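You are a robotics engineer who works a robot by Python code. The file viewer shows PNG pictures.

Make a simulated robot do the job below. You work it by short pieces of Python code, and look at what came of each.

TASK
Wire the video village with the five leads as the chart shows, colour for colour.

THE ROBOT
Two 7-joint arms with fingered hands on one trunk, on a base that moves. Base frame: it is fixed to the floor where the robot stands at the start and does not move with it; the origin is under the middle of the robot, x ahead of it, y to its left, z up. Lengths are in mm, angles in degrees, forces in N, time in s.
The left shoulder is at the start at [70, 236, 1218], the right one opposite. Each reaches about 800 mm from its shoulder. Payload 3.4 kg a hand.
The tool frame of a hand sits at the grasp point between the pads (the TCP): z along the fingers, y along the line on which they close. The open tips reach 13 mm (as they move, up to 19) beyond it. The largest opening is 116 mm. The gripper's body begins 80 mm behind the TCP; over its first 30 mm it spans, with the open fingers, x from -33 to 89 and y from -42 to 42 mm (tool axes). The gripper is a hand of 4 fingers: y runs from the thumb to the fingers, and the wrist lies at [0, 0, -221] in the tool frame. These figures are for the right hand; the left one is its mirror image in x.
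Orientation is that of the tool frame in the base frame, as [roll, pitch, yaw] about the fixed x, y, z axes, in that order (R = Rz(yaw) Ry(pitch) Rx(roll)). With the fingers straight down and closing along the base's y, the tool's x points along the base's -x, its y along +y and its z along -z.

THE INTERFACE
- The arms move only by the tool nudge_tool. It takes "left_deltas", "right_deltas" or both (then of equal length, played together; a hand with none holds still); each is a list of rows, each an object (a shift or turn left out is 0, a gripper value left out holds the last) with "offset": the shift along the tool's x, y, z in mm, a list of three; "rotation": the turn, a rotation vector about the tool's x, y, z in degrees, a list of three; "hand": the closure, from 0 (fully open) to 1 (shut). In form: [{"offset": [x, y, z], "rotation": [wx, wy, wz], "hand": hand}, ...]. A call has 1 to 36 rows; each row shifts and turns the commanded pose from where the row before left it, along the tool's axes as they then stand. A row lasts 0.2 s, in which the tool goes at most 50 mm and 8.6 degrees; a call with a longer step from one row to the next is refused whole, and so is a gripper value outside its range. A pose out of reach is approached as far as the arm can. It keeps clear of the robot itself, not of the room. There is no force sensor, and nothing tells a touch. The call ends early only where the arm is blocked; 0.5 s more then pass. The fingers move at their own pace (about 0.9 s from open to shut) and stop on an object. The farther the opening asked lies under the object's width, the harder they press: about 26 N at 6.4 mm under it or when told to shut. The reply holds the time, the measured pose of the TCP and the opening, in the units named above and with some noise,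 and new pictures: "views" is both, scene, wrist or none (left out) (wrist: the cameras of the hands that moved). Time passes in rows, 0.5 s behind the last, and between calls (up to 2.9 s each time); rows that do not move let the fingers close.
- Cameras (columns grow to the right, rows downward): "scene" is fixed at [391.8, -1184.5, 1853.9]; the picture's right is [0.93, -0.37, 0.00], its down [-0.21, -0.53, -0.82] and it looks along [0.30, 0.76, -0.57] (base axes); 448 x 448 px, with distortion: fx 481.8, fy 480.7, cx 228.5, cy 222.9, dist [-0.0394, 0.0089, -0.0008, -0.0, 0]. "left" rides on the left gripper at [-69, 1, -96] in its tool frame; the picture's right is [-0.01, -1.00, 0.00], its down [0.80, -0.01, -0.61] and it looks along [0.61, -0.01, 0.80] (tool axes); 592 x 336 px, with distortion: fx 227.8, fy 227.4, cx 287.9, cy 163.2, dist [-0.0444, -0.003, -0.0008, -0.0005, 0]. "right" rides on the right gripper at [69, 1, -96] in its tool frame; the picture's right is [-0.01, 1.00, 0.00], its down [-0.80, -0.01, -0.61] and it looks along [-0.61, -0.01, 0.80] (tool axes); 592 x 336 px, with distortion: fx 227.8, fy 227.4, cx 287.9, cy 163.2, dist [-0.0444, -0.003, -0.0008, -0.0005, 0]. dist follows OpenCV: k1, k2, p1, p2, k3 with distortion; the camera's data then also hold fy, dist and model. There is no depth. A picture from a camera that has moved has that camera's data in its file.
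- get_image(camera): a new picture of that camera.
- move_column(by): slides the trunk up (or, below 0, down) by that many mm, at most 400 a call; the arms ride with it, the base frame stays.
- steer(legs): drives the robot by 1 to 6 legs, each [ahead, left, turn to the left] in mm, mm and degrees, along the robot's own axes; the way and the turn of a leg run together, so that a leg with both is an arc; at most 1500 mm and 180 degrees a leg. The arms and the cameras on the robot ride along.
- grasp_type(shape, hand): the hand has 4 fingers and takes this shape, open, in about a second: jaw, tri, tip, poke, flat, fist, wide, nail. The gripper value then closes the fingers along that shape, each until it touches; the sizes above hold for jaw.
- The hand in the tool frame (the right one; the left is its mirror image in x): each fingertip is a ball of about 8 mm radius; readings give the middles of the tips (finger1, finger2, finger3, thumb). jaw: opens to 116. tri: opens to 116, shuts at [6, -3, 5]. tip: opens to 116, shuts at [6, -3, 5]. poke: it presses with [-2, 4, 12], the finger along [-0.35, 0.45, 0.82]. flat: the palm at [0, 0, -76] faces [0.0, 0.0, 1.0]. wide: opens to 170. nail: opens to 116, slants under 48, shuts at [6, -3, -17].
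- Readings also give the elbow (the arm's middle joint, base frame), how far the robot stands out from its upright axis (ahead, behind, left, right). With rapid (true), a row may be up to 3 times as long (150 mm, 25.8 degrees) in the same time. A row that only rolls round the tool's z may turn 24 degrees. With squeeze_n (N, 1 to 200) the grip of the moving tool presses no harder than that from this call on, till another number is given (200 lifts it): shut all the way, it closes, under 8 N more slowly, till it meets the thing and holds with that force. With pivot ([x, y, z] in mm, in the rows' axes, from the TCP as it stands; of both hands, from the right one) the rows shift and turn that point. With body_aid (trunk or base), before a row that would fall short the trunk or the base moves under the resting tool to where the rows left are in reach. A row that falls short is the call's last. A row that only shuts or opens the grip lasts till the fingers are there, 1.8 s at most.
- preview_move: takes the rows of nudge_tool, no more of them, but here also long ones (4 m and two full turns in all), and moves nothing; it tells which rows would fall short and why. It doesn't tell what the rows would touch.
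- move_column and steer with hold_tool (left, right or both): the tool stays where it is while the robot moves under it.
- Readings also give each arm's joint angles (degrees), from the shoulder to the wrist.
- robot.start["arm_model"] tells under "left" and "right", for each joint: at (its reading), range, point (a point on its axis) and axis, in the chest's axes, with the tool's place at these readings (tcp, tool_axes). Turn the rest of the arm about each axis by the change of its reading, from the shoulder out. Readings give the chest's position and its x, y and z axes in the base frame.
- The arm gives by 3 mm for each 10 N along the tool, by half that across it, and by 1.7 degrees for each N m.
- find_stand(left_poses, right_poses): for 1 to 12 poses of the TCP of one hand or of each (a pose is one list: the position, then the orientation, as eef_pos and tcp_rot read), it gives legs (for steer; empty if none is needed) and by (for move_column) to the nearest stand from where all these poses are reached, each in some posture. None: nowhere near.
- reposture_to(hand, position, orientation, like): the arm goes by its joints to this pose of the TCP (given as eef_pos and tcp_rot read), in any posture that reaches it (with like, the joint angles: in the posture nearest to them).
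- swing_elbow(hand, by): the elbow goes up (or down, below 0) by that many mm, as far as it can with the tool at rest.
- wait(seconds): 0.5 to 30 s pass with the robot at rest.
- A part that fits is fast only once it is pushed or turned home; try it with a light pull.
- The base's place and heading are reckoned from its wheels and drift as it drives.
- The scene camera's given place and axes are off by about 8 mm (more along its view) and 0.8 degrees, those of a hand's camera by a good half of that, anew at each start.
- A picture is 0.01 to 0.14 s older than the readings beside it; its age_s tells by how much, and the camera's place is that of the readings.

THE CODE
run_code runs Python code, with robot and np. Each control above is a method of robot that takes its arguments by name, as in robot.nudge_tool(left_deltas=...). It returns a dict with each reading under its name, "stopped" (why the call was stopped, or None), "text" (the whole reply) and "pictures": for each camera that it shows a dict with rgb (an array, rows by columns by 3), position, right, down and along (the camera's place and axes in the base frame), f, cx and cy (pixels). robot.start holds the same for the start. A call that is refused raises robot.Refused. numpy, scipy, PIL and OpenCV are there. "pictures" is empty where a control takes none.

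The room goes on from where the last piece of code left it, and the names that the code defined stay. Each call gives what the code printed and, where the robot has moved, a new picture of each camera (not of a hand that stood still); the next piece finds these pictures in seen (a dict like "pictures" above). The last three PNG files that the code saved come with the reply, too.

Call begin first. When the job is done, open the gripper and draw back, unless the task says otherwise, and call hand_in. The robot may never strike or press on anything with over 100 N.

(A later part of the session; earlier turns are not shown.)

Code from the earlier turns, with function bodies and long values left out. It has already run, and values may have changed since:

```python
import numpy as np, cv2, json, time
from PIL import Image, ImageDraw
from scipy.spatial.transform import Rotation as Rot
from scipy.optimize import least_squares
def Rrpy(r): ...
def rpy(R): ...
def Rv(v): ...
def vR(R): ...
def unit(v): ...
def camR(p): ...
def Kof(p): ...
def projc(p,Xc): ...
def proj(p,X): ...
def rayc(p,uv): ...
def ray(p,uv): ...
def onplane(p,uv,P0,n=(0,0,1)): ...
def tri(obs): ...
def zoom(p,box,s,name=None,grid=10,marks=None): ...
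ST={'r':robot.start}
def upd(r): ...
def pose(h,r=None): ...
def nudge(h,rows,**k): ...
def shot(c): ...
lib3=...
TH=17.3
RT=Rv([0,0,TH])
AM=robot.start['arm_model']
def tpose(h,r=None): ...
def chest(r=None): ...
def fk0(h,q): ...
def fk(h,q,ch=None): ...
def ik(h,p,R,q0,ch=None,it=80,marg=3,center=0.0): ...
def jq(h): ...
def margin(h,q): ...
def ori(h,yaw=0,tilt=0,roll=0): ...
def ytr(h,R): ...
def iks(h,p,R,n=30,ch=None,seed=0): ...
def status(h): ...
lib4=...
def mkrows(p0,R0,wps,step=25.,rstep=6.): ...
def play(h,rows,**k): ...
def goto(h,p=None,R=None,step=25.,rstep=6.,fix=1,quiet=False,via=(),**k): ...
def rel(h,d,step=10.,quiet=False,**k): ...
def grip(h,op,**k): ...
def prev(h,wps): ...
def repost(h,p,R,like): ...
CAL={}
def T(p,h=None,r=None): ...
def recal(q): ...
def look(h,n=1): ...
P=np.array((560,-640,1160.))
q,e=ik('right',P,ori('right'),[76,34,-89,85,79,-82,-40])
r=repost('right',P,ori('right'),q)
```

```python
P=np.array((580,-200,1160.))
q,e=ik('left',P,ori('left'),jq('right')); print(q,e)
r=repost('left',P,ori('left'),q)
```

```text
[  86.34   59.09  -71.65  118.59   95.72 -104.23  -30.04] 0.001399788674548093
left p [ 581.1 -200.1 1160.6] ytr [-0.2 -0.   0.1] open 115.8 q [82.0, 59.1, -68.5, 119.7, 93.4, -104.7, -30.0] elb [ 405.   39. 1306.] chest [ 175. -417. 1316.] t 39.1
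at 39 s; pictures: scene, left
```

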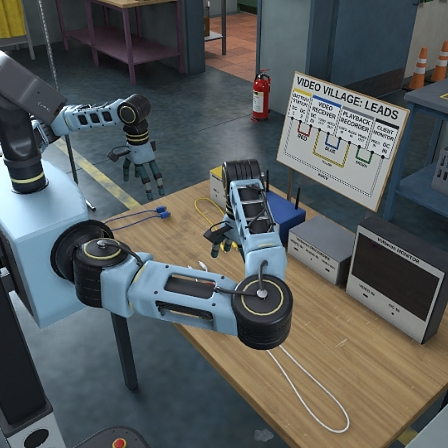

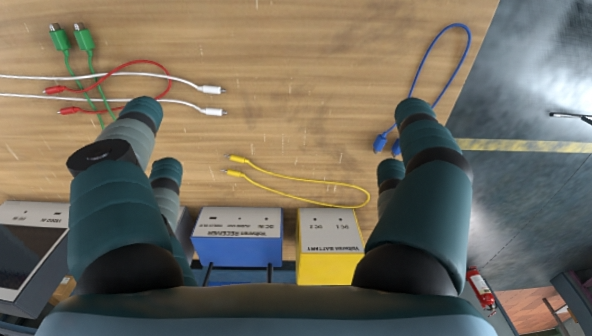

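```python
r=upd(robot.steer(legs=[[90,0,0]])); print(r['robot x, y, heading'],r['stands out']); status('right'); status('left')
DS={'right':[],'left':[]}
NOMS={'right':[],'left':[]}
def take(h,n=3):
    r=upd(robot.wait(seconds=0.5))
    q=look(h,n); NOMS[h].append((q['tR'].T@(q['nompos']-q['tp']),q['tR'].T@q['nomR'])); DS[h].append(q); return q
h='right'
for P,y,t,ro in [((650,-620,1100),0,0,0),((700,-560,1020),0,0,0),((700,-560,1000),30,-10,0),((700,-600,1000),60,-20,0),((690,-620,1020),90,-10,0),((700,-640,1020),40,0,15),((720,-600,1000),0,-25,0),((700,-520,1000),-40,-15,0),((680,-480,1000),-80,-10,0),((700,-500,1020),-40,0,-15),((760,-560,1000),0,20,0),((780,-660,980),0,10,15),((780,-500,980),0,10,-15),((650,-560,980),0,0,0)]:
    r=goto(h,P,ori(h,y,t,ro),step=35,rstep=8,fix=0)
    if r['stopped']: break
    take(h)
ims=[q['rgb'] for q in DS[h]]
while len(ims)%3: ims.append(ims[0]*0)
Image.fromarray(np.vstack([np.hstack(ims[i:i+3]) for i in range(0,len(ims),3)])).save('a.png')
```

```text
[374.5, -320.6, 17.2] [454.0, 263.0, 527.0, 537.0]
right p [ 647.3 -640.3 1160.4] ytr [ 0.2 -0.2  0.2] open 115.5 q [83.0, 63.1, -69.3, 124.2, 95.7, -103.5, -28.9] elb [ 479. -890. 1310.] chest [ 264. -417. 1316.] t 41.1
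left p [ 668.  -200.8 1160.9] ytr [-0.3  0.1  0.1] open 115.8 q [82.0, 59.1, -68.5, 119.6, 93.4, -104.7, -30.0] elb [ 494.   38. 1303.] chest [ 264. -417. 1316.] t 41.1
right p [ 651.9 -619.3 1097.9] ytr [ 0.2 -0.3  0.1] open 115.5 q [74.9, 59.9, -72.2, 124.7, 86.5, -98.0, -26.8] elb [ 491. -874. 1281.] chest [ 265. -418. 1313.] t 42.1
right p [ 702.  -560.1 1019.1] ytr [-0.5  0.4 -0.3] open 115.5 q [70.7, 43.2, -79.0, 109.0, 75.4, -92.1, -25.6] elb [ 539. -821. 1237.] chest [ 266. -416. 1305.] t 44.5
right p [ 697.7 -559.6 1002. ] ytr [ 30.2 -10.    0.2] open 115.5 q [71.7, 36.7, -82.0, 98.7, 80.3, -97.5, -58.9] elb [ 555. -796. 1232.] chest [ 266. -416. 1305.] t 46.6
right p [ 698.9 -601.6 1001.3] ytr [ 59.7 -20.1   0. ] open 115.5 q [75.1, 34.8, -88.3, 95.6, 77.4, -104.6, -88.7] elb [ 563. -786. 1244.] chest [ 264. -416. 1307.] t 48.4
right p [ 690.2 -620.3 1020.1] ytr [90.6 -9.9 -0.4] open 115.5 q [76.6, 49.0, -85.8, 113.1, 74.6, -96.7, -116.9] elb [ 529. -842. 1253.] chest [ 264. -416. 1300.] t 50.2
right p [ 699.9 -638.9 1019.6] ytr [40.2 -0.2 15.1] open 115.5 q [71.2, 57.6, -77.8, 101.6, 94.5, -87.7, -87.7] elb [ 495. -869. 1250.] chest [ 265. -417. 1298.] t 52.7
right p [ 722.9 -602.5  999.9] ytr [ -0.3 -24.9  -0. ] open 115.5 q [74.2, 33.4, -82.9, 75.1, 94.4, -103.5, -47.1] elb [ 567. -781. 1235.] chest [ 266. -416. 1298.] t 55.0
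right p [ 697.1 -518.7 1001.2] ytr [-40.3 -15.5   0.1] open 115.5 q [71.5, 37.9, -81.2, 96.9, 90.3, -86.7, 7.6] elb [ 554. -801. 1231.] chest [ 266. -416. 1298.] t 57.4
right p [ 681.4 -478.8  999.7] ytr [-80.   -9.8   0.3] open 115.5 q [70.5, 36.6, -82.8, 108.0, 78.3, -81.7, 59.8] elb [ 555. -795. 1225.] chest [ 265. -416. 1301.] t 59.5
right p [ 698.7 -501.1 1021.5] ytr [-39.9  -0.2 -15.1] open 115.5 q [80.5, 21.6, -88.9, 89.3, 85.9, -101.7, 18.1] elb [ 592. -726. 1254.] chest [ 265. -416. 1297.] t 61.9
right p [ 762.  -559.9  996.8] ytr [ 0.2 19.6  0.1] open 115.5 q [79.8, 44.6, -95.2, 110.5, 59.9, -73.9, -19.0] elb [ 540. -825. 1260.] chest [ 266. -416. 1301.] t 64.3
right p [ 779.  -660.   980.3] ytr [ 0.1 10.2 15.3] open 115.5 q [74.0, 60.3, -88.8, 97.6, 86.3, -61.1, -52.8] elb [ 486. -875. 1258.] chest [ 266. -417. 1301.] t 66.7
right p [ 778.1 -499.2  979.9] ytr [ -0.2   9.7 -15.1] open 115.5 q [82.4, 16.5, -99.6, 82.9, 69.0, -87.8, -21.7] elb [ 598. -704. 1261.] chest [ 265. -418. 1302.] t 68.9
right p [ 649.4 -564.3  980.1] ytr [0.1 0.4 0.1] open 115.5 q [79.8, 48.8, -96.9, 119.9, 76.3, -80.5, -17.6] elb [ 528. -840. 1258.] chest [ 265. -416. 1297.] t 71.6
at 72 s; pictures: scene, right, left, a.png
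```

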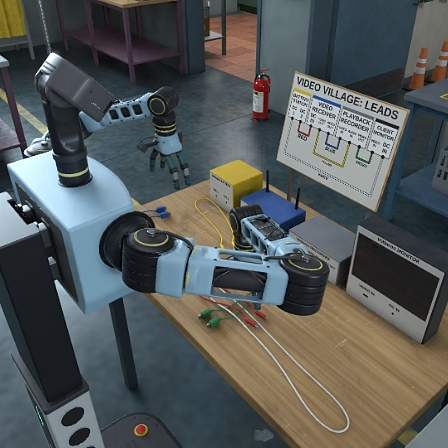

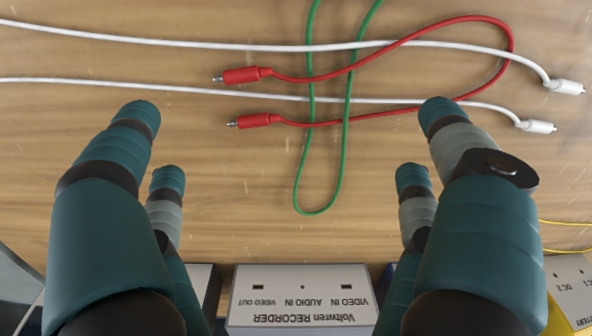

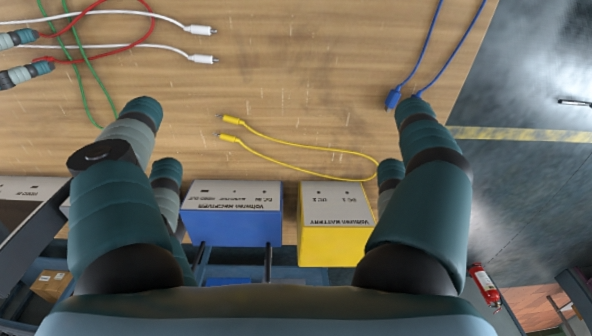

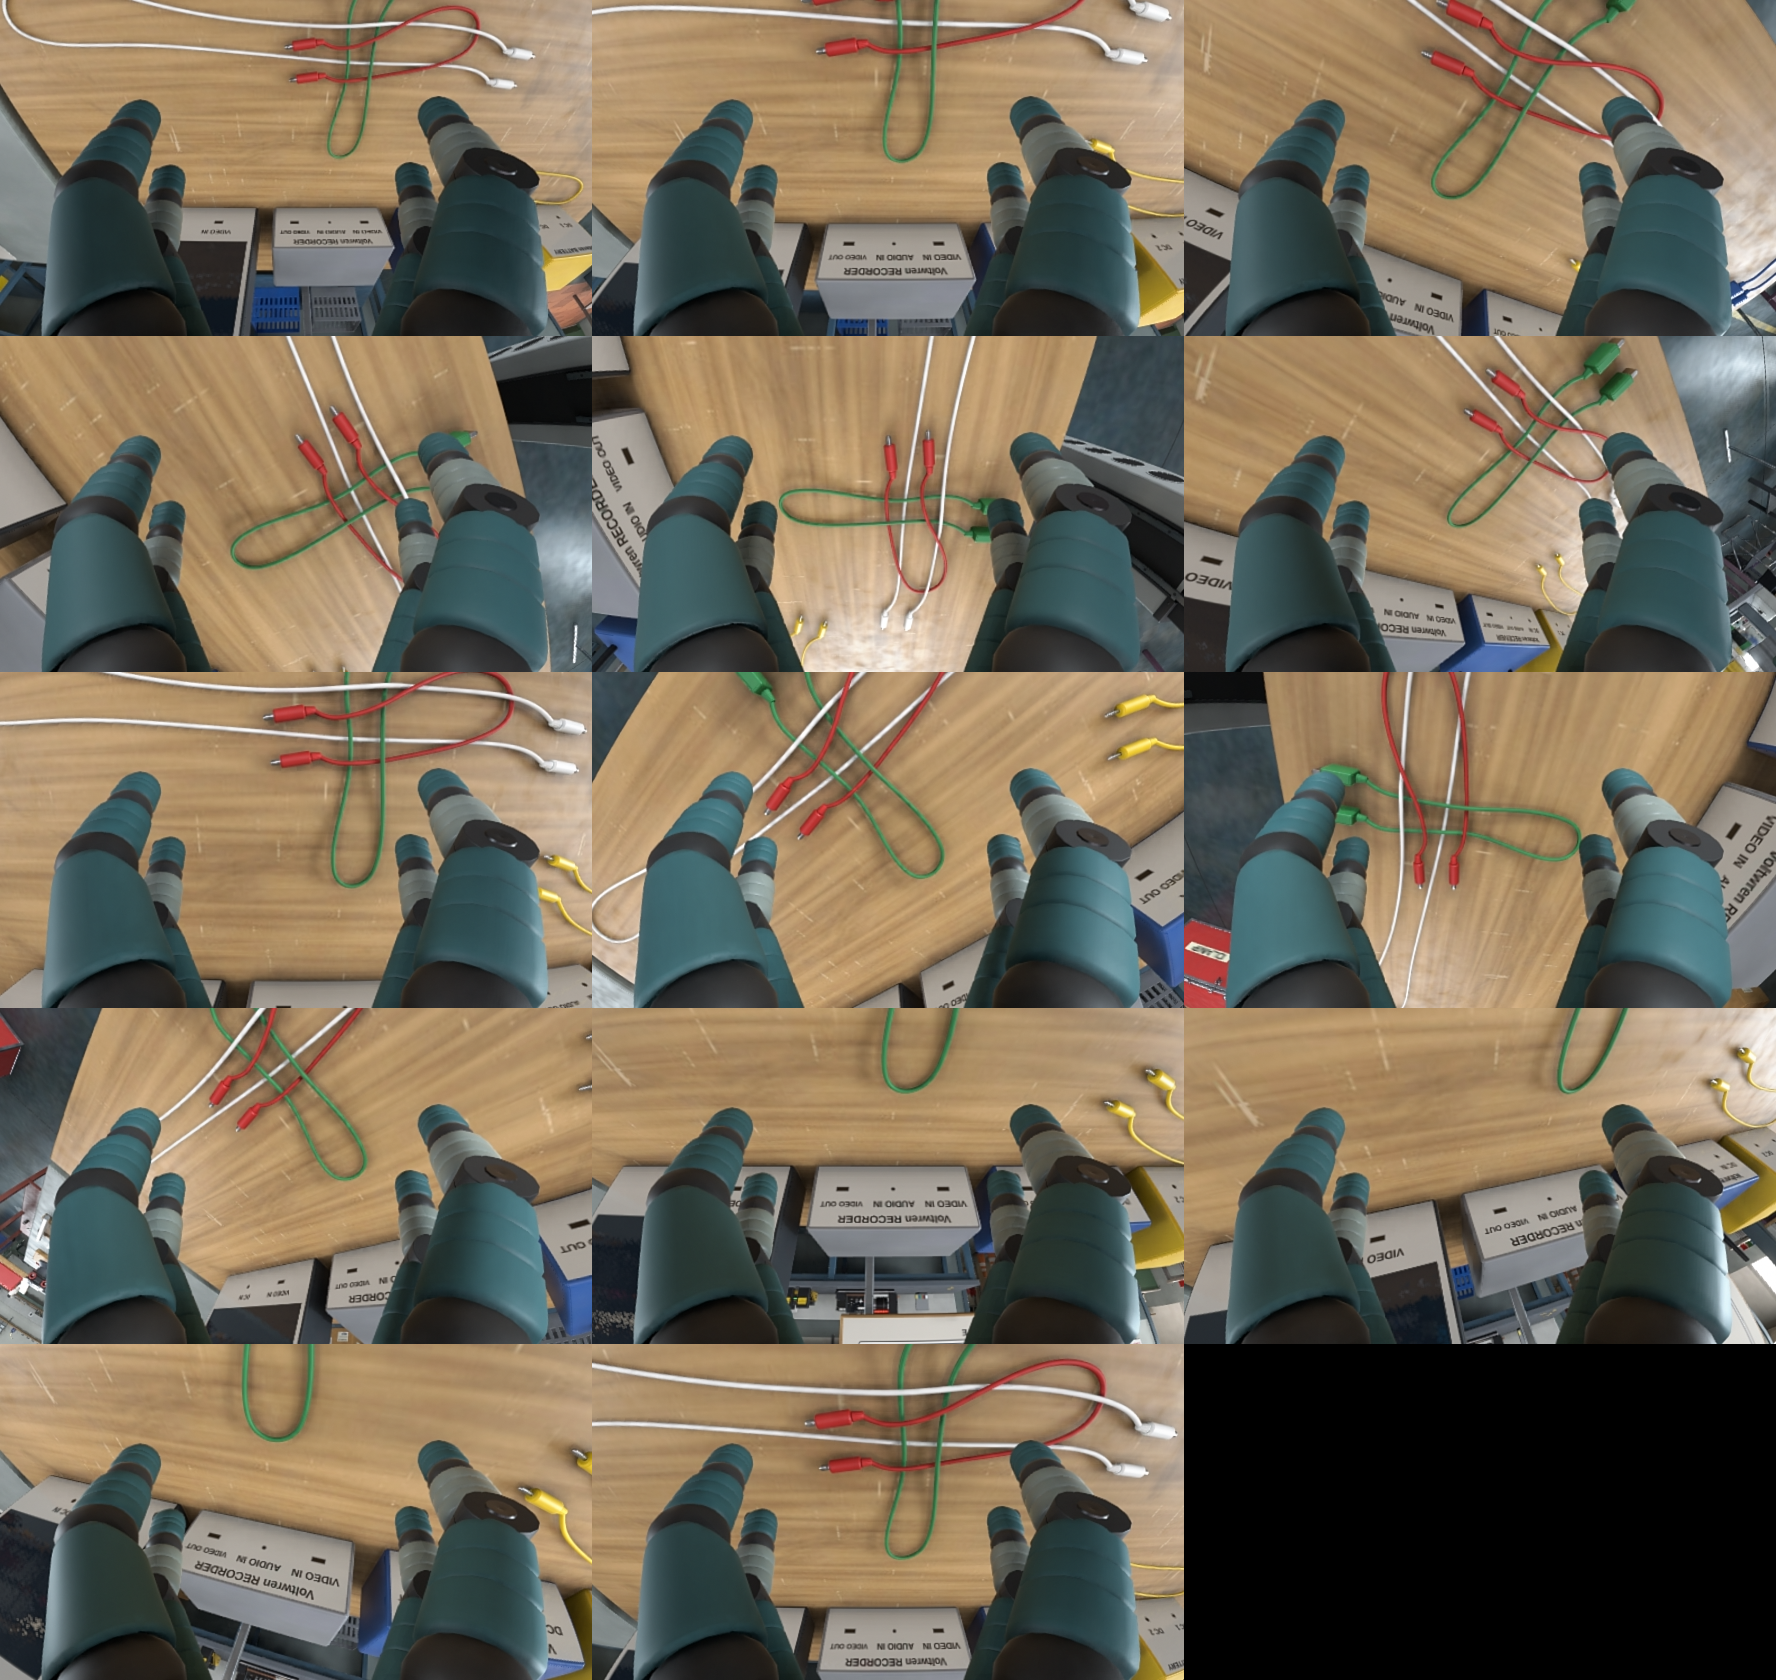

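```python
goto('right',(650,-760,1080),ori('right'),step=35,fix=0)
h='left'
for P,y,t,ro in [((680,-220,1090),0,0,0),((720,-260,1020),0,0,0),((720,-260,1000),-30,-10,0),((720,-240,1000),-60,-20,0),((700,-300,1020),-90,-10,0),((720,-220,1020),-40,0,-15),((720,-240,1000),0,-25,0),((720,-300,1000),40,-15,0),((700,-330,1000),80,-10,0),((720,-320,1020),40,0,15),((770,-270,1000),0,20,0),((780,-150,980),0,10,-15),((780,-320,980),0,10,15),((780,-80,980),0,10,0),((720,-40,1000),0,0,0)]:
    r=goto(h,P,ori(h,y,t,ro),step=35,rstep=8,fix=0)
    if r['stopped']: break
    take(h)
ims=[q['rgb'] for q in DS[h]]
while len(ims)%3: ims.append(ims[0]*0)
Image.fromarray(np.vstack([np.hstack(ims[i:i+3]) for i in range(0,len(ims),3)])).save('a.png')
for h in NOMS:
    c=np.array([a for a,b in NOMS[h]]); Rm=Rot.from_matrix(np.array([b for a,b in NOMS[h]])); print(h,c.mean(0),c.std(0),(Rm.mean().inv()*Rm).as_rotvec(degrees=True).std(0))
```

```text
right p [ 648.1 -759.4 1080. ] ytr [ 0.2 -0.1  0.1] open 115.5 q [86.2, 84.0, -86.1, 121.8, 89.7, -90.2, -52.7] elb [ 390. -921. 1302.] chest [ 264. -419. 1303.] t 74.0
left p [ 680.5 -221.3 1091.3] ytr [-0.3 -0.1  0.2] open 115.8 q [74.4, 55.2, -70.9, 118.0, 84.8, -99.7, -29.3] elb [ 506.   28. 1266.] chest [ 264. -419. 1303.] t 75.1
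left p [ 720.5 -261.6 1018.5] ytr [ 0.2 -0.1  0. ] open 115.8 q [69.3, 43.3, -76.3, 104.5, 75.4, -92.9, -30.6] elb [ 539.  -12. 1233.] chest [ 264. -418. 1304.] t 76.8
left p [ 718.6 -259.1 1000.6] ytr [-29.9 -10.   -0.4] open 115.8 q [71.2, 36.8, -80.7, 93.7, 79.6, -97.6, -63.8] elb [ 558.  -39. 1233.] chest [ 265. -418. 1305.] t 78.7
left p [ 719.9 -239.3 1000.6] ytr [-59.7 -20.3   0.3] open 115.8 q [74.7, 31.6, -86.7, 89.7, 76.1, -105.3, -91.4] elb [ 570.  -64. 1239.] chest [ 265. -418. 1305.] t 80.6
left p [ 702.  -299.3 1020.5] ytr [-90.1  -9.9  -0.1] open 115.8 q [76.0, 32.2, -84.6, 103.4, 74.5, -99.9, -109.7] elb [ 572.  -61. 1243.] chest [ 264. -419. 1299.] t 83.2
left p [ 718.1 -218.6 1017.8] ytr [-39.8   0.1 -15. ] open 115.8 q [68.0, 51.7, -73.3, 97.4, 91.5, -89.6, -86.0] elb [ 512.   17. 1234.] chest [ 263. -417. 1298.] t 85.6
left p [ 721.3 -241.  1001.7] ytr [ -0.2 -24.9   0.3] open 115.8 q [71.6, 32.4, -78.7, 75.6, 91.4, -105.7, -46.2] elb [ 569.  -59. 1227.] chest [ 265. -419. 1299.] t 87.8
left p [ 719.1 -301.1  999.4] ytr [ 40.2 -15.4  -0.2] open 115.8 q [67.8, 37.3, -75.6, 91.8, 87.7, -90.0, 2.5] elb [ 550.  -36. 1218.] chest [ 264. -419. 1300.] t 89.9
left p [ 698.7 -328.4 1000.4] ytr [ 80.1 -10.1  -0.3] open 115.8 q [66.7, 39.6, -76.9, 105.9, 78.0, -84.4, 53.8] elb [ 546.  -28. 1214.] chest [ 265. -417. 1297.] t 92.2
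left p [ 722.8 -319.9 1019.3] ytr [39.9  0.1 15.6] open 115.8 q [77.4, 21.3, -85.0, 84.1, 81.6, -104.3, 12.9] elb [ 594. -108. 1244.] chest [ 265. -418. 1301.] t 94.3
left p [ 767.4 -270.5  999.4] ytr [ 0.1 20.1 -0.1] open 115.8 q [75.1, 45.3, -89.3, 110.0, 57.9, -76.3, -21.4] elb [ 536.   -7. 1248.] chest [ 264. -418. 1299.] t 96.7
left p [ 780.9 -148.7  978.6] ytr [ -0.6  10.  -15.4] open 115.8 q [70.0, 62.5, -83.7, 95.1, 87.8, -62.9, -58.7] elb [ 474.   47. 1252.] chest [ 264. -417. 1299.] t 98.8
left p [ 779.7 -321.9  979.6] ytr [ 0.2  9.7 15.1] open 115.8 q [79.9, 20.0, -95.8, 85.2, 66.1, -90.0, -23.0] elb [ 596. -113. 1251.] chest [ 265. -418. 1299.] t 100.8
left p [779.5 -75.9 983.3] ytr [ 0.3 10.2  0. ] open 115.8 q [77.5, 65.1, -90.5, 95.9, 77.7, -70.2, -56.6] elb [ 472.   54. 1266.] chest [ 264. -416. 1295.] t 104.0
left p [721.7 -42.2 998.6] ytr [0.  0.4 0. ] open 115.8 q [81.1, 72.4, -92.5, 99.4, 85.3, -79.2, -62.4] elb [ 441.   72. 1276.] chest [ 264. -417. 1296.] t 105.6
right [ 69.8    0.57 -95.55] [0.75 1.02 0.82] [0.09 0.1  0.07]
left [-68.75   0.14 -96.07] [0.89 0.9  0.66] [0.09 0.07 0.07]
at 106 s; pictures: scene, right, left, a.png
```

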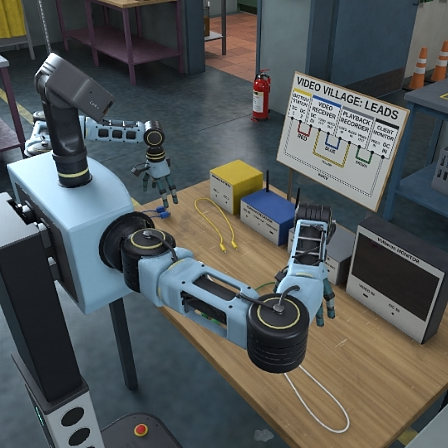

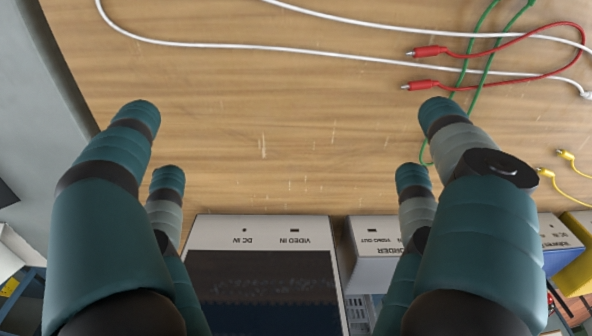

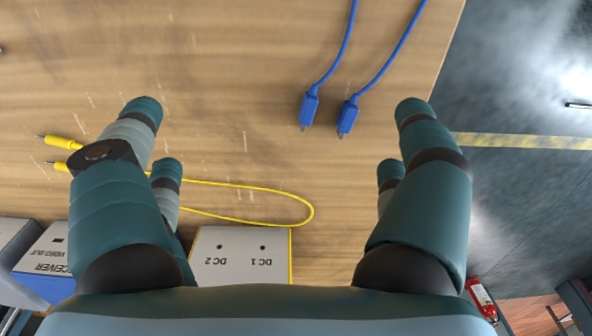

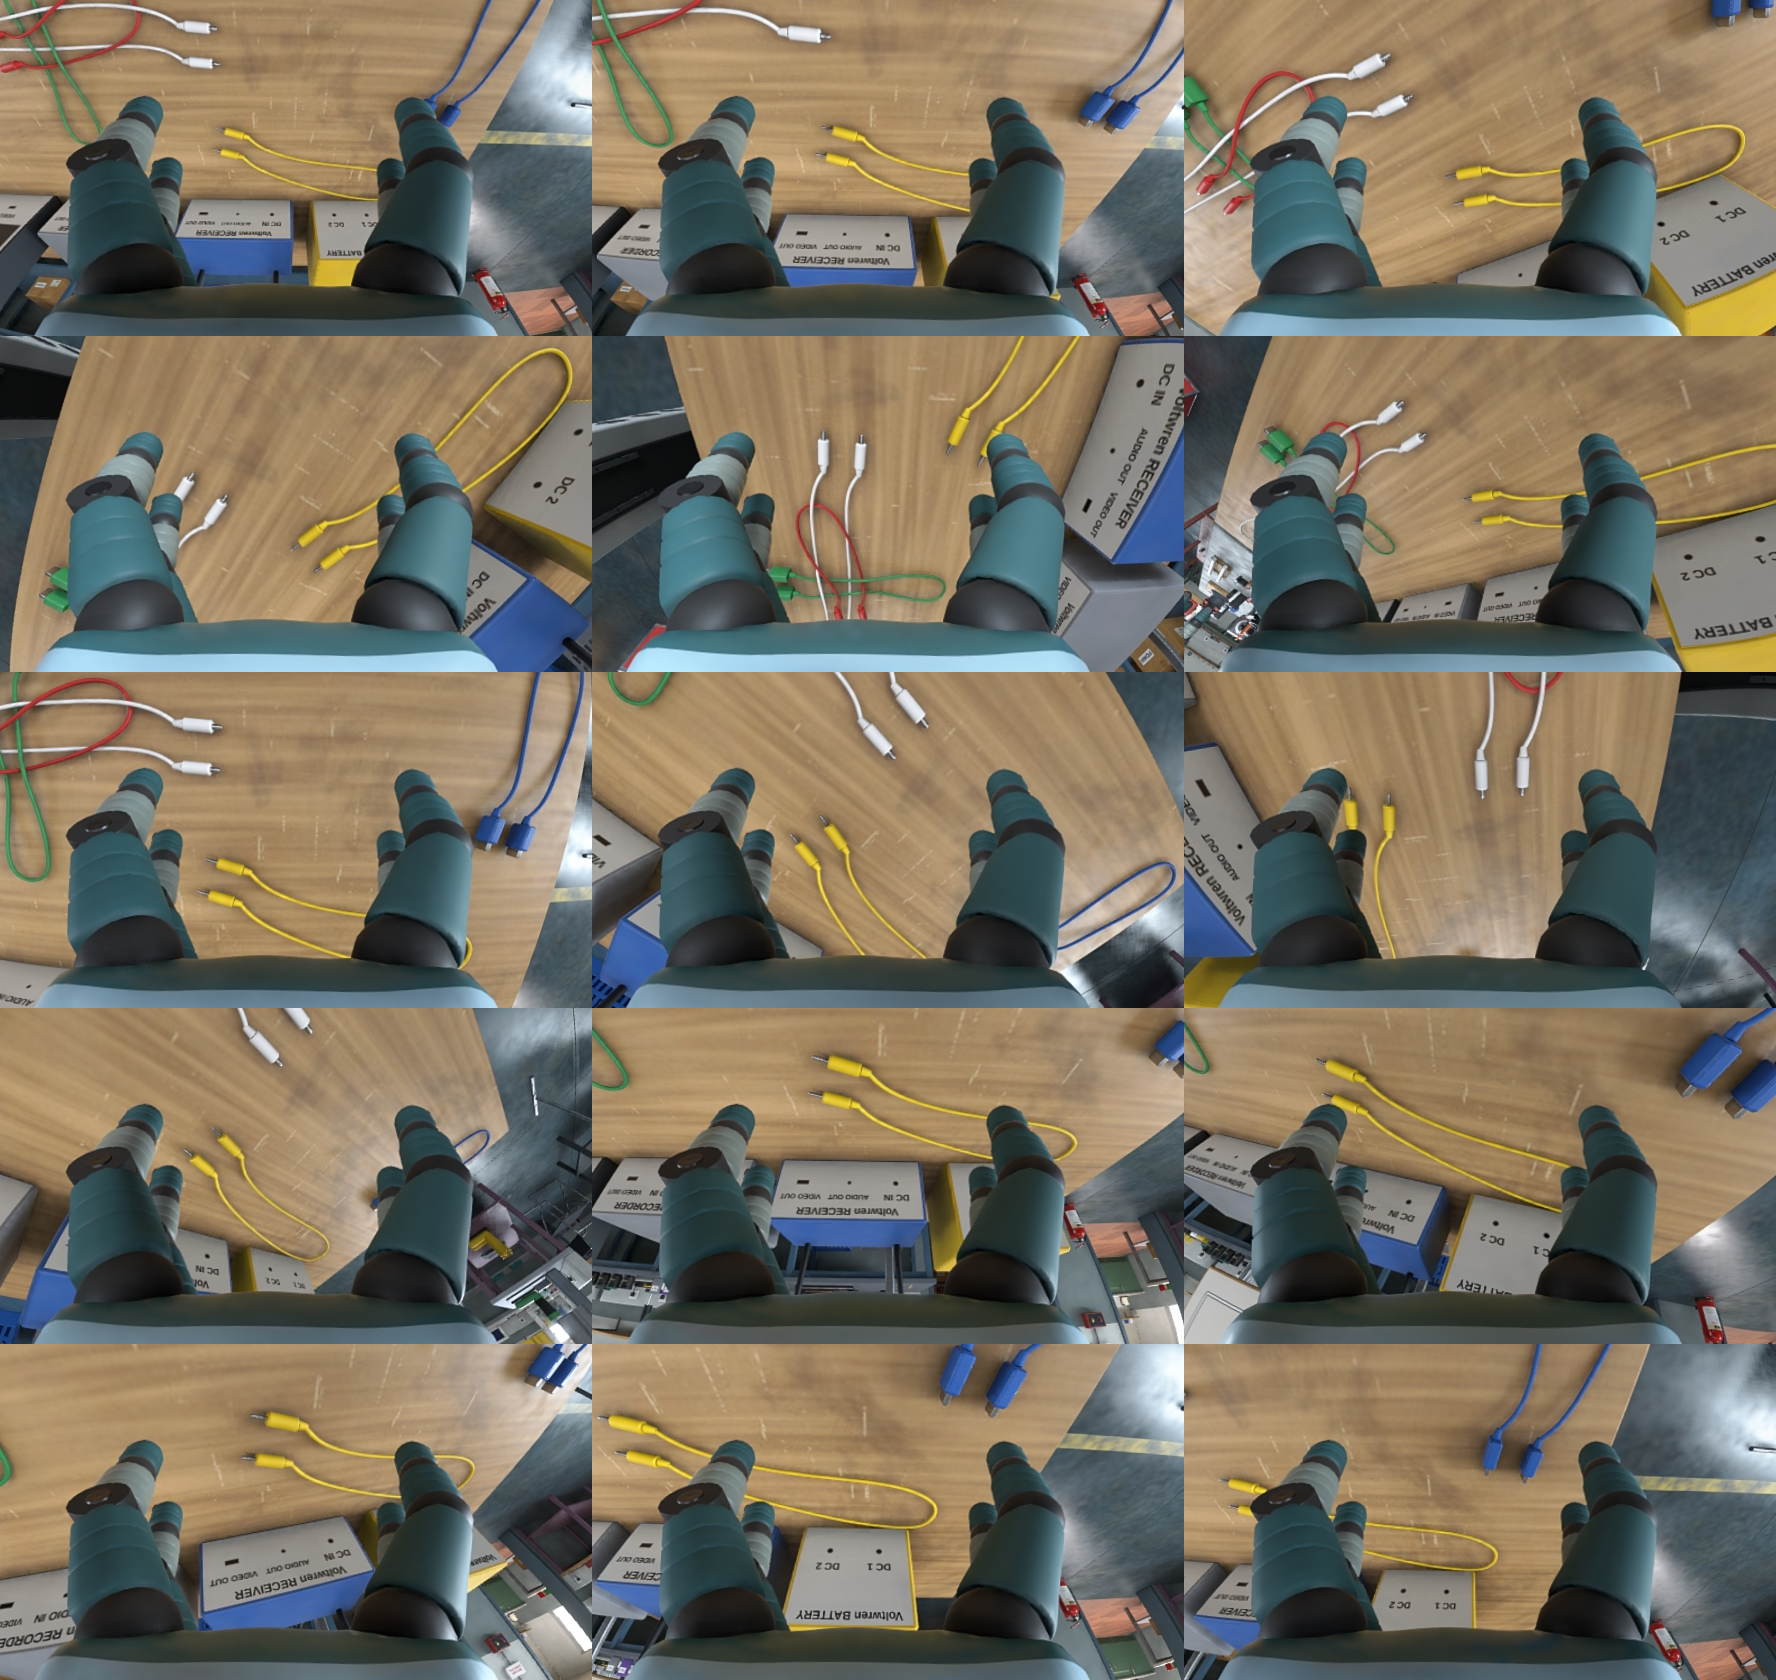

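```python
for i in range(5):
    r=upd(robot.wait(seconds=0.5)); 
    a=robot.get_image(camera='left'); p=a['pictures']['left']
    print(r['time_s'],r['left_eef_pos'],r['left_tcp_rot'],p['position'],p['along'].round(4)*100,a['taken'],r['chest position'],r['robot x, y, heading'])
```

```text
106.6 [701.9, 174.3, 998.7] [-180.0, -0.2, 17.3] [ 637.6  153.7 1094.2] [ 57.99  18.59 -79.33]  [376.1, -319.5, 1295.6] [374.5, -320.6, 17.2]
107.1 [701.9, 174.3, 998.7] [-180.0, -0.2, 17.3] [ 637.6  153.8 1094.2] [ 57.99  18.59 -79.32]  [376.1, -319.5, 1295.6] [374.5, -320.6, 17.2]
107.7 [701.9, 174.3, 998.7] [-180.0, -0.2, 17.3] [ 637.5  153.8 1094.2] [ 57.99  18.59 -79.33]  [376.1, -319.5, 1295.6] [374.5, -320.6, 17.2]
108.2 [701.9, 174.3, 998.7] [-180.0, -0.2, 17.3] [ 637.5  153.8 1094.2] [ 57.99  18.59 -79.32]  [376.1, -319.5, 1295.6] [374.5, -320.6, 17.2]
108.7 [701.9, 174.3, 998.7] [-180.0, -0.2, 17.3] [ 637.5  153.8 1094.2] [ 57.99  18.59 -79.32]  [376.1, -319.5, 1295.6] [374.5, -320.6, 17.2]
at 109 s; pictures: scene
```

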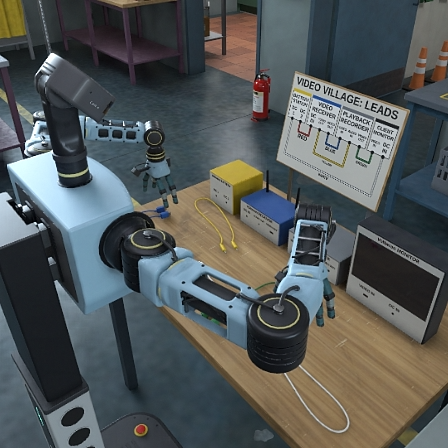

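```python
lib5 = r'''
def ortho(q,u0,u1,v0,v1,z,res=0.6,plane=None,img=None):
    us=np.arange(u1,u0,-res); vs=np.arange(v1,v0,-res)
    V,U=np.meshgrid(vs,us); Z=np.full(U.shape,z) if plane is None else plane[0]+plane[1]*(U-750)+plane[2]*(V+400)
    X=np.stack([U,V,Z],-1).reshape(-1,3); Xc=(X-q['position'])@camR(q)
    ok=(Xc[:,2]>10)&(np.hypot(Xc[:,0],Xc[:,1])<1.8*Xc[:,2]); Xc[~ok]=[100,0,1]
    uv=projc(q,Xc); uv[~ok]=-100; uv=uv.reshape(U.shape+(2,)).astype(np.float32)
    return cv2.remap(q['rgb'] if img is None else img,uv[...,0],uv[...,1],cv2.INTER_CUBIC),uv,Xc[:,2].reshape(U.shape)
def woodmask(rgb):
    hsv=cv2.cvtColor(rgb,cv2.COLOR_RGB2HSV)
    m=((hsv[...,0]>=10)&(hsv[...,0]<=20)&(hsv[...,1]>55)&(hsv[...,1]<165)&(hsv[...,2]>80)).astype(np.uint8)
    return cv2.erode(cv2.morphologyEx(m,cv2.MORPH_CLOSE,np.ones((3,3))),np.ones((5,5)))
def hp(o,m):
    g=np.log(o.astype(np.float32).mean(2)+5); m=m.astype(np.float32)
    a=cv2.GaussianBlur(g*m,(0,0),1.0)/(cv2.GaussianBlur(m,(0,0),1.0)+1e-6); b=cv2.GaussianBlur(g*m,(0,0),6)/(cv2.GaussianBlur(m,(0,0),6)+1e-6)
    return ((a-b)*m).astype(np.float32)
def subpk(c):
    _,mx,_,(x,y)=cv2.minMaxLoc(c)
    if x in(0,c.shape[1]-1) or y in(0,c.shape[0]-1): return None
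    dx=(c[y,x-1]-c[y,x+1])/(2*(c[y,x-1]-2*c[y,x]+c[y,x+1])-1e-9); dy=(c[y-1,x]-c[y+1,x])/(2*(c[y-1,x]-2*c[y,x]+c[y+1,x])-1e-9)
    return x+dx,y+dy,mx
'''
open('lib5.py','w').write(lib5); exec(lib5)
ALL=DS['right']+DS['left']
def matches(ALL,plane,srch,res=0.7,W=20,thr=0.75):
    O=[]
    for q in ALL:
        o,uv,dep=ortho(q,520,930,-1000,130,0,res,plane)
        m=cv2.remap(woodmask(q['rgb']),uv[...,0],uv[...,1],cv2.INTER_NEAREST)*(dep<380)
        m=m.astype(np.uint8)
        O.append((hp(o,m),cv2.erode(m,np.ones((2*W+1,2*W+1)),borderValue=0),uv))
    M=[]
    for i,(g,m,uv) in enumerate(O):
        if m.sum()==0: continue
        pts=cv2.goodFeaturesToTrack(g,40,0.05,20,mask=m,blockSize=15)
        if pts is None: continue
        for x,y in pts.reshape(-1,2).astype(int):
            t=g[y-W:y+W+1,x-W:x+W+1]
            for j,(g2,m2,uv2) in enumerate(O):
                if j==i or not m2[y,x] or y-W-srch<0 or x-W-srch<0 or y+W+srch+1>g.shape[0] or x+W+srch+1>g.shape[1]: continue
                c=cv2.matchTemplate(g2[y-W-srch:y+W+srch+1,x-W-srch:x+W+srch+1],t,cv2.TM_CCOEFF_NORMED)
                s=subpk(c)
                if s is None or s[2]<thr: continue
                xx,yy=x+s[0]-srch,y+s[1]-srch
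                b=[cv2.getRectSubPix(np.ascontiguousarray(uv2[int(yy)-2:int(yy)+3,int(xx)-2:int(xx)+3,k]),(1,1),(float(xx-int(xx)+2),float(yy-int(yy)+2)))[0,0] for k in (0,1)]
                M.append((i,j,*uv[y,x],*b,s[2]))
    return np.array(M)
t0=time.time()
plane=np.array([883.,0,0]); M=matches(ALL,plane,22); print(len(M),time.time()-t0)
NOM={h:(np.mean([a for a,b in NOMS[h]],0),Rot.from_matrix(np.array([b for a,b in NOMS[h]])).mean().as_matrix()) for h in NOMS}
def solve(M,src='cam',free=False,sp=0.5,sr=0.1):
    I=M[:,0].astype(int); J=M[:,1].astype(int); d1=rayc(ALL[0],M[:,2:4]); d2=rayc(ALL[0],M[:,4:6]); n=len(ALL)
    if src=='cam':
        TR=np.array([q['nomR']@NOM[q['h']][1].T for q in ALL]); TP=np.array([q['nompos']-TR[i]@NOM[q['h']][0] for i,q in enumerate(ALL)])
    else:
        TR=np.array([q['tR'] for q in ALL]); TP=np.array([q['tp'] for q in ALL])
    hi=np.array([q['h']=='left' for q in ALL]).astype(int)
    def poses(x):
        c=np.array([NOM['right'][0]+x[3:6],NOM['left'][0]+x[9:12]]); Rc=np.array([Rv(x[6:9])@NOM['right'][1],Rv(x[12:15])@NOM['left'][1]])
        tp,tr=TP,TR
        if free:
            e=x[15:].reshape(n,6); tp=TP+e[:,:3]; tr=Rot.from_rotvec(e[:,3:],degrees=True).as_matrix()@TR
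        return tp+np.einsum('nij,nj->ni',tr,c[hi]),tr@Rc[hi],c,Rc
    def f(x):
        C,R,_,_=poses(x); nn=np.array([-x[1]/1000,-x[2]/1000,1]); P=np.array([750,-400,x[0]])
        def hit(I,d):
            D=np.einsum('nij,nj->ni',R[I],d); t=((P-C[I])@nn)/(D@nn); return C[I]+D*t[:,None],t
        a,ta=hit(I,d1); b,tb=hit(J,d2); e=((a-b)[:,:2]*(250/((ta+tb)/2))[:,None]).ravel()
        e=np.sign(e)*np.sqrt(2*0.3**2*np.log1p((e/0.3)**2/2*1))/0.3 if free else np.sign(e)*np.sqrt(2*np.log1p(e**2/2))
        if free: e=np.r_[e/3,(x[15:].reshape(n,6)/np.array([sp]*3+[sr]*3)).ravel()]
        return e
    x0=np.r_[plane[0],np.zeros(14)] if not free else np.r_[X15,np.zeros(6*n)]
    s=least_squares(f,x0,max_nfev=40); return s.x,s.fun,poses(s.x)
for src in ['tcp','cam']:
    x,e,ps=solve(M,src); print(src,x,np.median(np.abs(e)))
```

```text
8707 15.87336277961731
tcp [879.38  -1.92  -0.52  -7.32  -0.57   7.97  -0.13  -0.23   0.1    2.54  -4.52  -2.25   0.14   0.1    0.05] 0.4830679669756297
cam [881.03  -6.21   1.19  -6.48  -0.6    5.72  -0.19  -0.27   0.29   4.23  -4.71  -4.8    0.21  -0.19   0.03] 0.5781225838487806
at 109 s; pictures: none, as the robot has not moved
```

```python
for src in ['tcp','cam']:
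    X15,e,ps=solve(M,src)
    t0=time.time()
    x,e,ps=solve(M[::2],src,free=True,sp=0.7,sr=0.1); print(src,x[:15],np.median(np.abs(e[:len(M)]))*3*.3,time.time()-t0)
    E=x[15:].reshape(-1,6); print(' pose err std',E.std(0))
    if src=='tcp': xt,pst=x,ps
    else: xc,psc=x,ps
print(np.c_[xt[15:].reshape(-1,6),xc[15:].reshape(-1,6)])
```

```text
tcp [879.78  -0.88  -0.69  -7.1   -0.49   7.75  -0.14  -0.29   0.14   2.67  -4.76  -2.93   0.11   0.06   0.09] 0.05831339801374771 7.634702920913696
 pose err std [0.41 0.57 0.41 0.06 0.04 0.06]
cam [881.03  -0.06   0.12  -6.67  -0.35   6.54  -0.17  -0.34   0.27   3.03  -5.11  -4.46   0.16   0.08   0.21] 0.056220960637202284 5.477922201156616
 pose err std [0.49 0.7  0.5  0.05 0.03 0.04]
[[ 0.19 -0.63  0.2   0.   -0.05 -0.14 -0.01  0.89 -0.4   0.05  0.02 -0.01]
 [-0.11  0.07 -0.49  0.1  -0.03  0.06 -0.05 -0.36  0.54  0.04 -0.01  0.04]
 [-0.22 -0.55 -0.35 -0.    0.02 -0.03  0.33  0.93  0.73  0.03 -0.02  0.01]
 [ 0.59  0.02 -0.12 -0.18  0.01  0.1   0.09 -0.4  -0.34 -0.03  0.03  0.01]
 [-0.06  0.42  0.23  0.03 -0.02  0.09  0.73  0.22 -0.02 -0.   -0.03  0.03]
 [ 0.16 -0.83  0.01  0.02  0.05 -0.12  0.22 -1.2   0.61 -0.04  0.01 -0.03]
 [-0.87  1.35  0.35  0.01  0.04 -0.04  0.17 -0.47 -0.23 -0.06  0.   -0.04]
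 [ 0.16  0.01 -0.03  0.03 -0.01 -0.04  0.43  1.31 -0.3   0.1   0.02  0.01]
 [-0.25 -0.63 -0.28  0.04  0.09  0.    0.25  0.15  0.07  0.04 -0.04  0.03]
 [ 0.64  0.28 -0.59  0.01 -0.03  0.1  -0.34 -1.11 -0.29 -0.09  0.01 -0.03]
 [-0.18 -1.01  0.96 -0.03 -0.03  0.03 -0.07  0.85 -0.84 -0.02 -0.01  0.06]
 [-0.82  0.62 -0.55 -0.02 -0.03 -0.03 -0.25  0.59 -0.51  0.04 -0.07 -0.12]
 [ 0.12  0.35  0.62 -0.   -0.11  0.02  0.99 -0.21  0.41 -0.05  0.01  0.01]
 [ 0.46  0.6  -0.23  0.02  0.05  0.03 -0.51 -0.41  0.82 -0.03 -0.    0.02]
 [-0.16  0.63  0.04  0.03 -0.03 -0.02 -0.81  0.65 -0.46  0.01  0.07  0.01]
 [ 0.32 -0.01  0.39 -0.08  0.06  0.08  0.14 -0.57 -0.45  0.06  0.01 -0.04]
 [ 0.26  0.5   0.54  0.06 -0.01  0.04 -0.59  0.29 -0.7  -0.01  0.04  0.04]
 [-0.63  0.06 -0.09  0.    0.05  0.01  0.5   0.32  0.26  0.04 -0.02 -0.01]
 [ 0.12 -0.69 -0.35 -0.02 -0.    0.02 -0.9  -0.95  0.03 -0.05  0.06 -0.01]
 [-0.1   0.1  -0.11 -0.11 -0.06  0.02 -0.08  0.37  0.48  0.04 -0.01 -0.  ]
 [-0.39  0.1   0.19  0.    0.02 -0.04  0.56  0.91  0.04  0.02 -0.02  0.03]
 [-0.22  0.48  0.06 -0.12 -0.01 -0.02 -0.26 -0.04 -0.58  0.05  0.02 -0.07]
 [ 0.7   0.1  -0.65 -0.03  0.06 -0.03 -1.18 -0.03 -0.32 -0.04  0.07  0.01]
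 [-0.65 -1.18  0.46  0.08 -0.01 -0.02  0.44 -0.47  0.6   0.02 -0.04  0.02]
 [ 0.41 -0.58  0.5  -0.   -0.04 -0.11 -0.3  -0.76  0.63 -0.09 -0.02 -0.05]
 [-0.11 -0.21  0.02  0.03  0.    0.04 -0.12 -0.48  0.4  -0.01 -0.01 -0.01]
 [ 0.15  0.34 -0.87 -0.02 -0.04  0.01  0.36 -0.17 -0.91 -0.03 -0.04  0.01]
 [ 0.06 -0.26  0.08  0.04  0.05  0.    0.44 -0.98  0.3  -0.07  0.01 -0.01]
 [ 0.43  0.54  0.08  0.02  0.01  0.01 -0.19  1.13  0.41  0.04 -0.03 -0.03]]
at 109 s; pictures: none, as the robot has not moved
```

```python
def fuse(q):
    h=q['h']; R2=q['nomR']@NOM[h][1].T; R=Rot.from_matrix(np.array([q['tR0'],R2])).mean([1,2]).as_matrix()
    p2=q['nompos']-R@NOM[h][0]; q['tp']=(q['tp0']+p2)/2; q['tR']=R
for q in ALL:
    if 'tp0' not in q: q['tp0'],q['tR0']=q['tp'],q['tR']
    fuse(q)
X15,e,ps=solve(M,'tcp')
x,e,ps=solve(M,'tcp',free=True,sp=0.3,sr=0.04); print(x[:15],x[15:].reshape(-1,6).std(0))
C,R,c,Rc=ps
CAL['right']=(c[0],Rc[0]); CAL['left']=(c[1],Rc[1]); print(CAL)
PL=np.array([x[0],x[1]/1000,x[2]/1000])
for i,q in enumerate(ALL):
    q['position']=C[i]; q['right'],q['down'],q['along']=R[i].T
ims=[]
for h in ['right','left']:
    q=DS[h][1]; qq=dict(q); qq['position']=CAL[h][0]; qq['right'],qq['down'],qq['along']=CAL[h][1].T
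    im=zoom(q,(100,80,480,220),4,grid=0); d=ImageDraw.Draw(im)
    for tip in [(19,66,5),(-19,66,5),(19,-66,5),(-19,-66,5)]:
        tip=np.array(tip,float); v=unit(tip-CAL[h][0]); a=unit(np.cross(v,[0,1,0])); b=np.cross(v,a)
        pts=proj(qq,np.array([tip+8*(np.cos(t)*a+np.sin(t)*b) for t in np.linspace(0,6.283,40)]))
        d.line([tuple((p-[100,80]+.5)*4) for p in pts],fill=(255,0,0))
    ims.append(np.array(im))
Image.fromarray(np.vstack(ims)).save('a.png')
def mosaic(Q,z,res=0.6,box=(490,960,-1020,160),mask=False):
    acc=0;ws=0
    for q in Q:
        hsv=cv2.cvtColor(q['rgb'],cv2.COLOR_RGB2HSV)
        o,uv,dep=ortho(q,*box,z,res)
        m=cv2.remap(FM[q['h']],uv[...,0],uv[...,1],cv2.INTER_NEAREST).astype(np.float32)
        w=m*(200/np.maximum(dep,50))**4*(dep>10)
        acc=acc+o*w[...,None]; ws=ws+w
    return (acc/(ws[...,None]+1e-9)).astype(np.uint8)
FM={}
for h in DS:
    st=np.array([q['rgb'] for q in DS[h]]); hs=np.array([cv2.cvtColor(s,cv2.COLOR_RGB2HSV) for s in st])
    wood=np.array([woodmask(s) for s in st]).max(0)
    FM[h]=cv2.erode(cv2.morphologyEx(wood,cv2.MORPH_CLOSE,np.ones((9,9))),np.ones((3,3)))
mo=mosaic(ALL,PL[0]+3); Image.fromarray(mo).save('b.png')
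```

```text
[880.33  -0.43  -0.11  -6.86  -0.41   7.18  -0.15  -0.31   0.2    2.86  -4.94  -3.56   0.13   0.07   0.15] [0.24 0.45 0.3  0.03 0.02 0.03]
{'right': (array([ 62.93,   0.16, -88.38]), array([[-0.01, -0.79, -0.61],
       [ 1.  , -0.01, -0.01],
       [-0.  , -0.61,  0.79]])), 'left': (array([-65.88,  -4.8 , -99.64]), array([[-0.01,  0.79,  0.61],
       [-1.  , -0.  , -0.01],
       [-0.  , -0.61,  0.79]]))}
at 109 s; pictures: a.png, b.png
```

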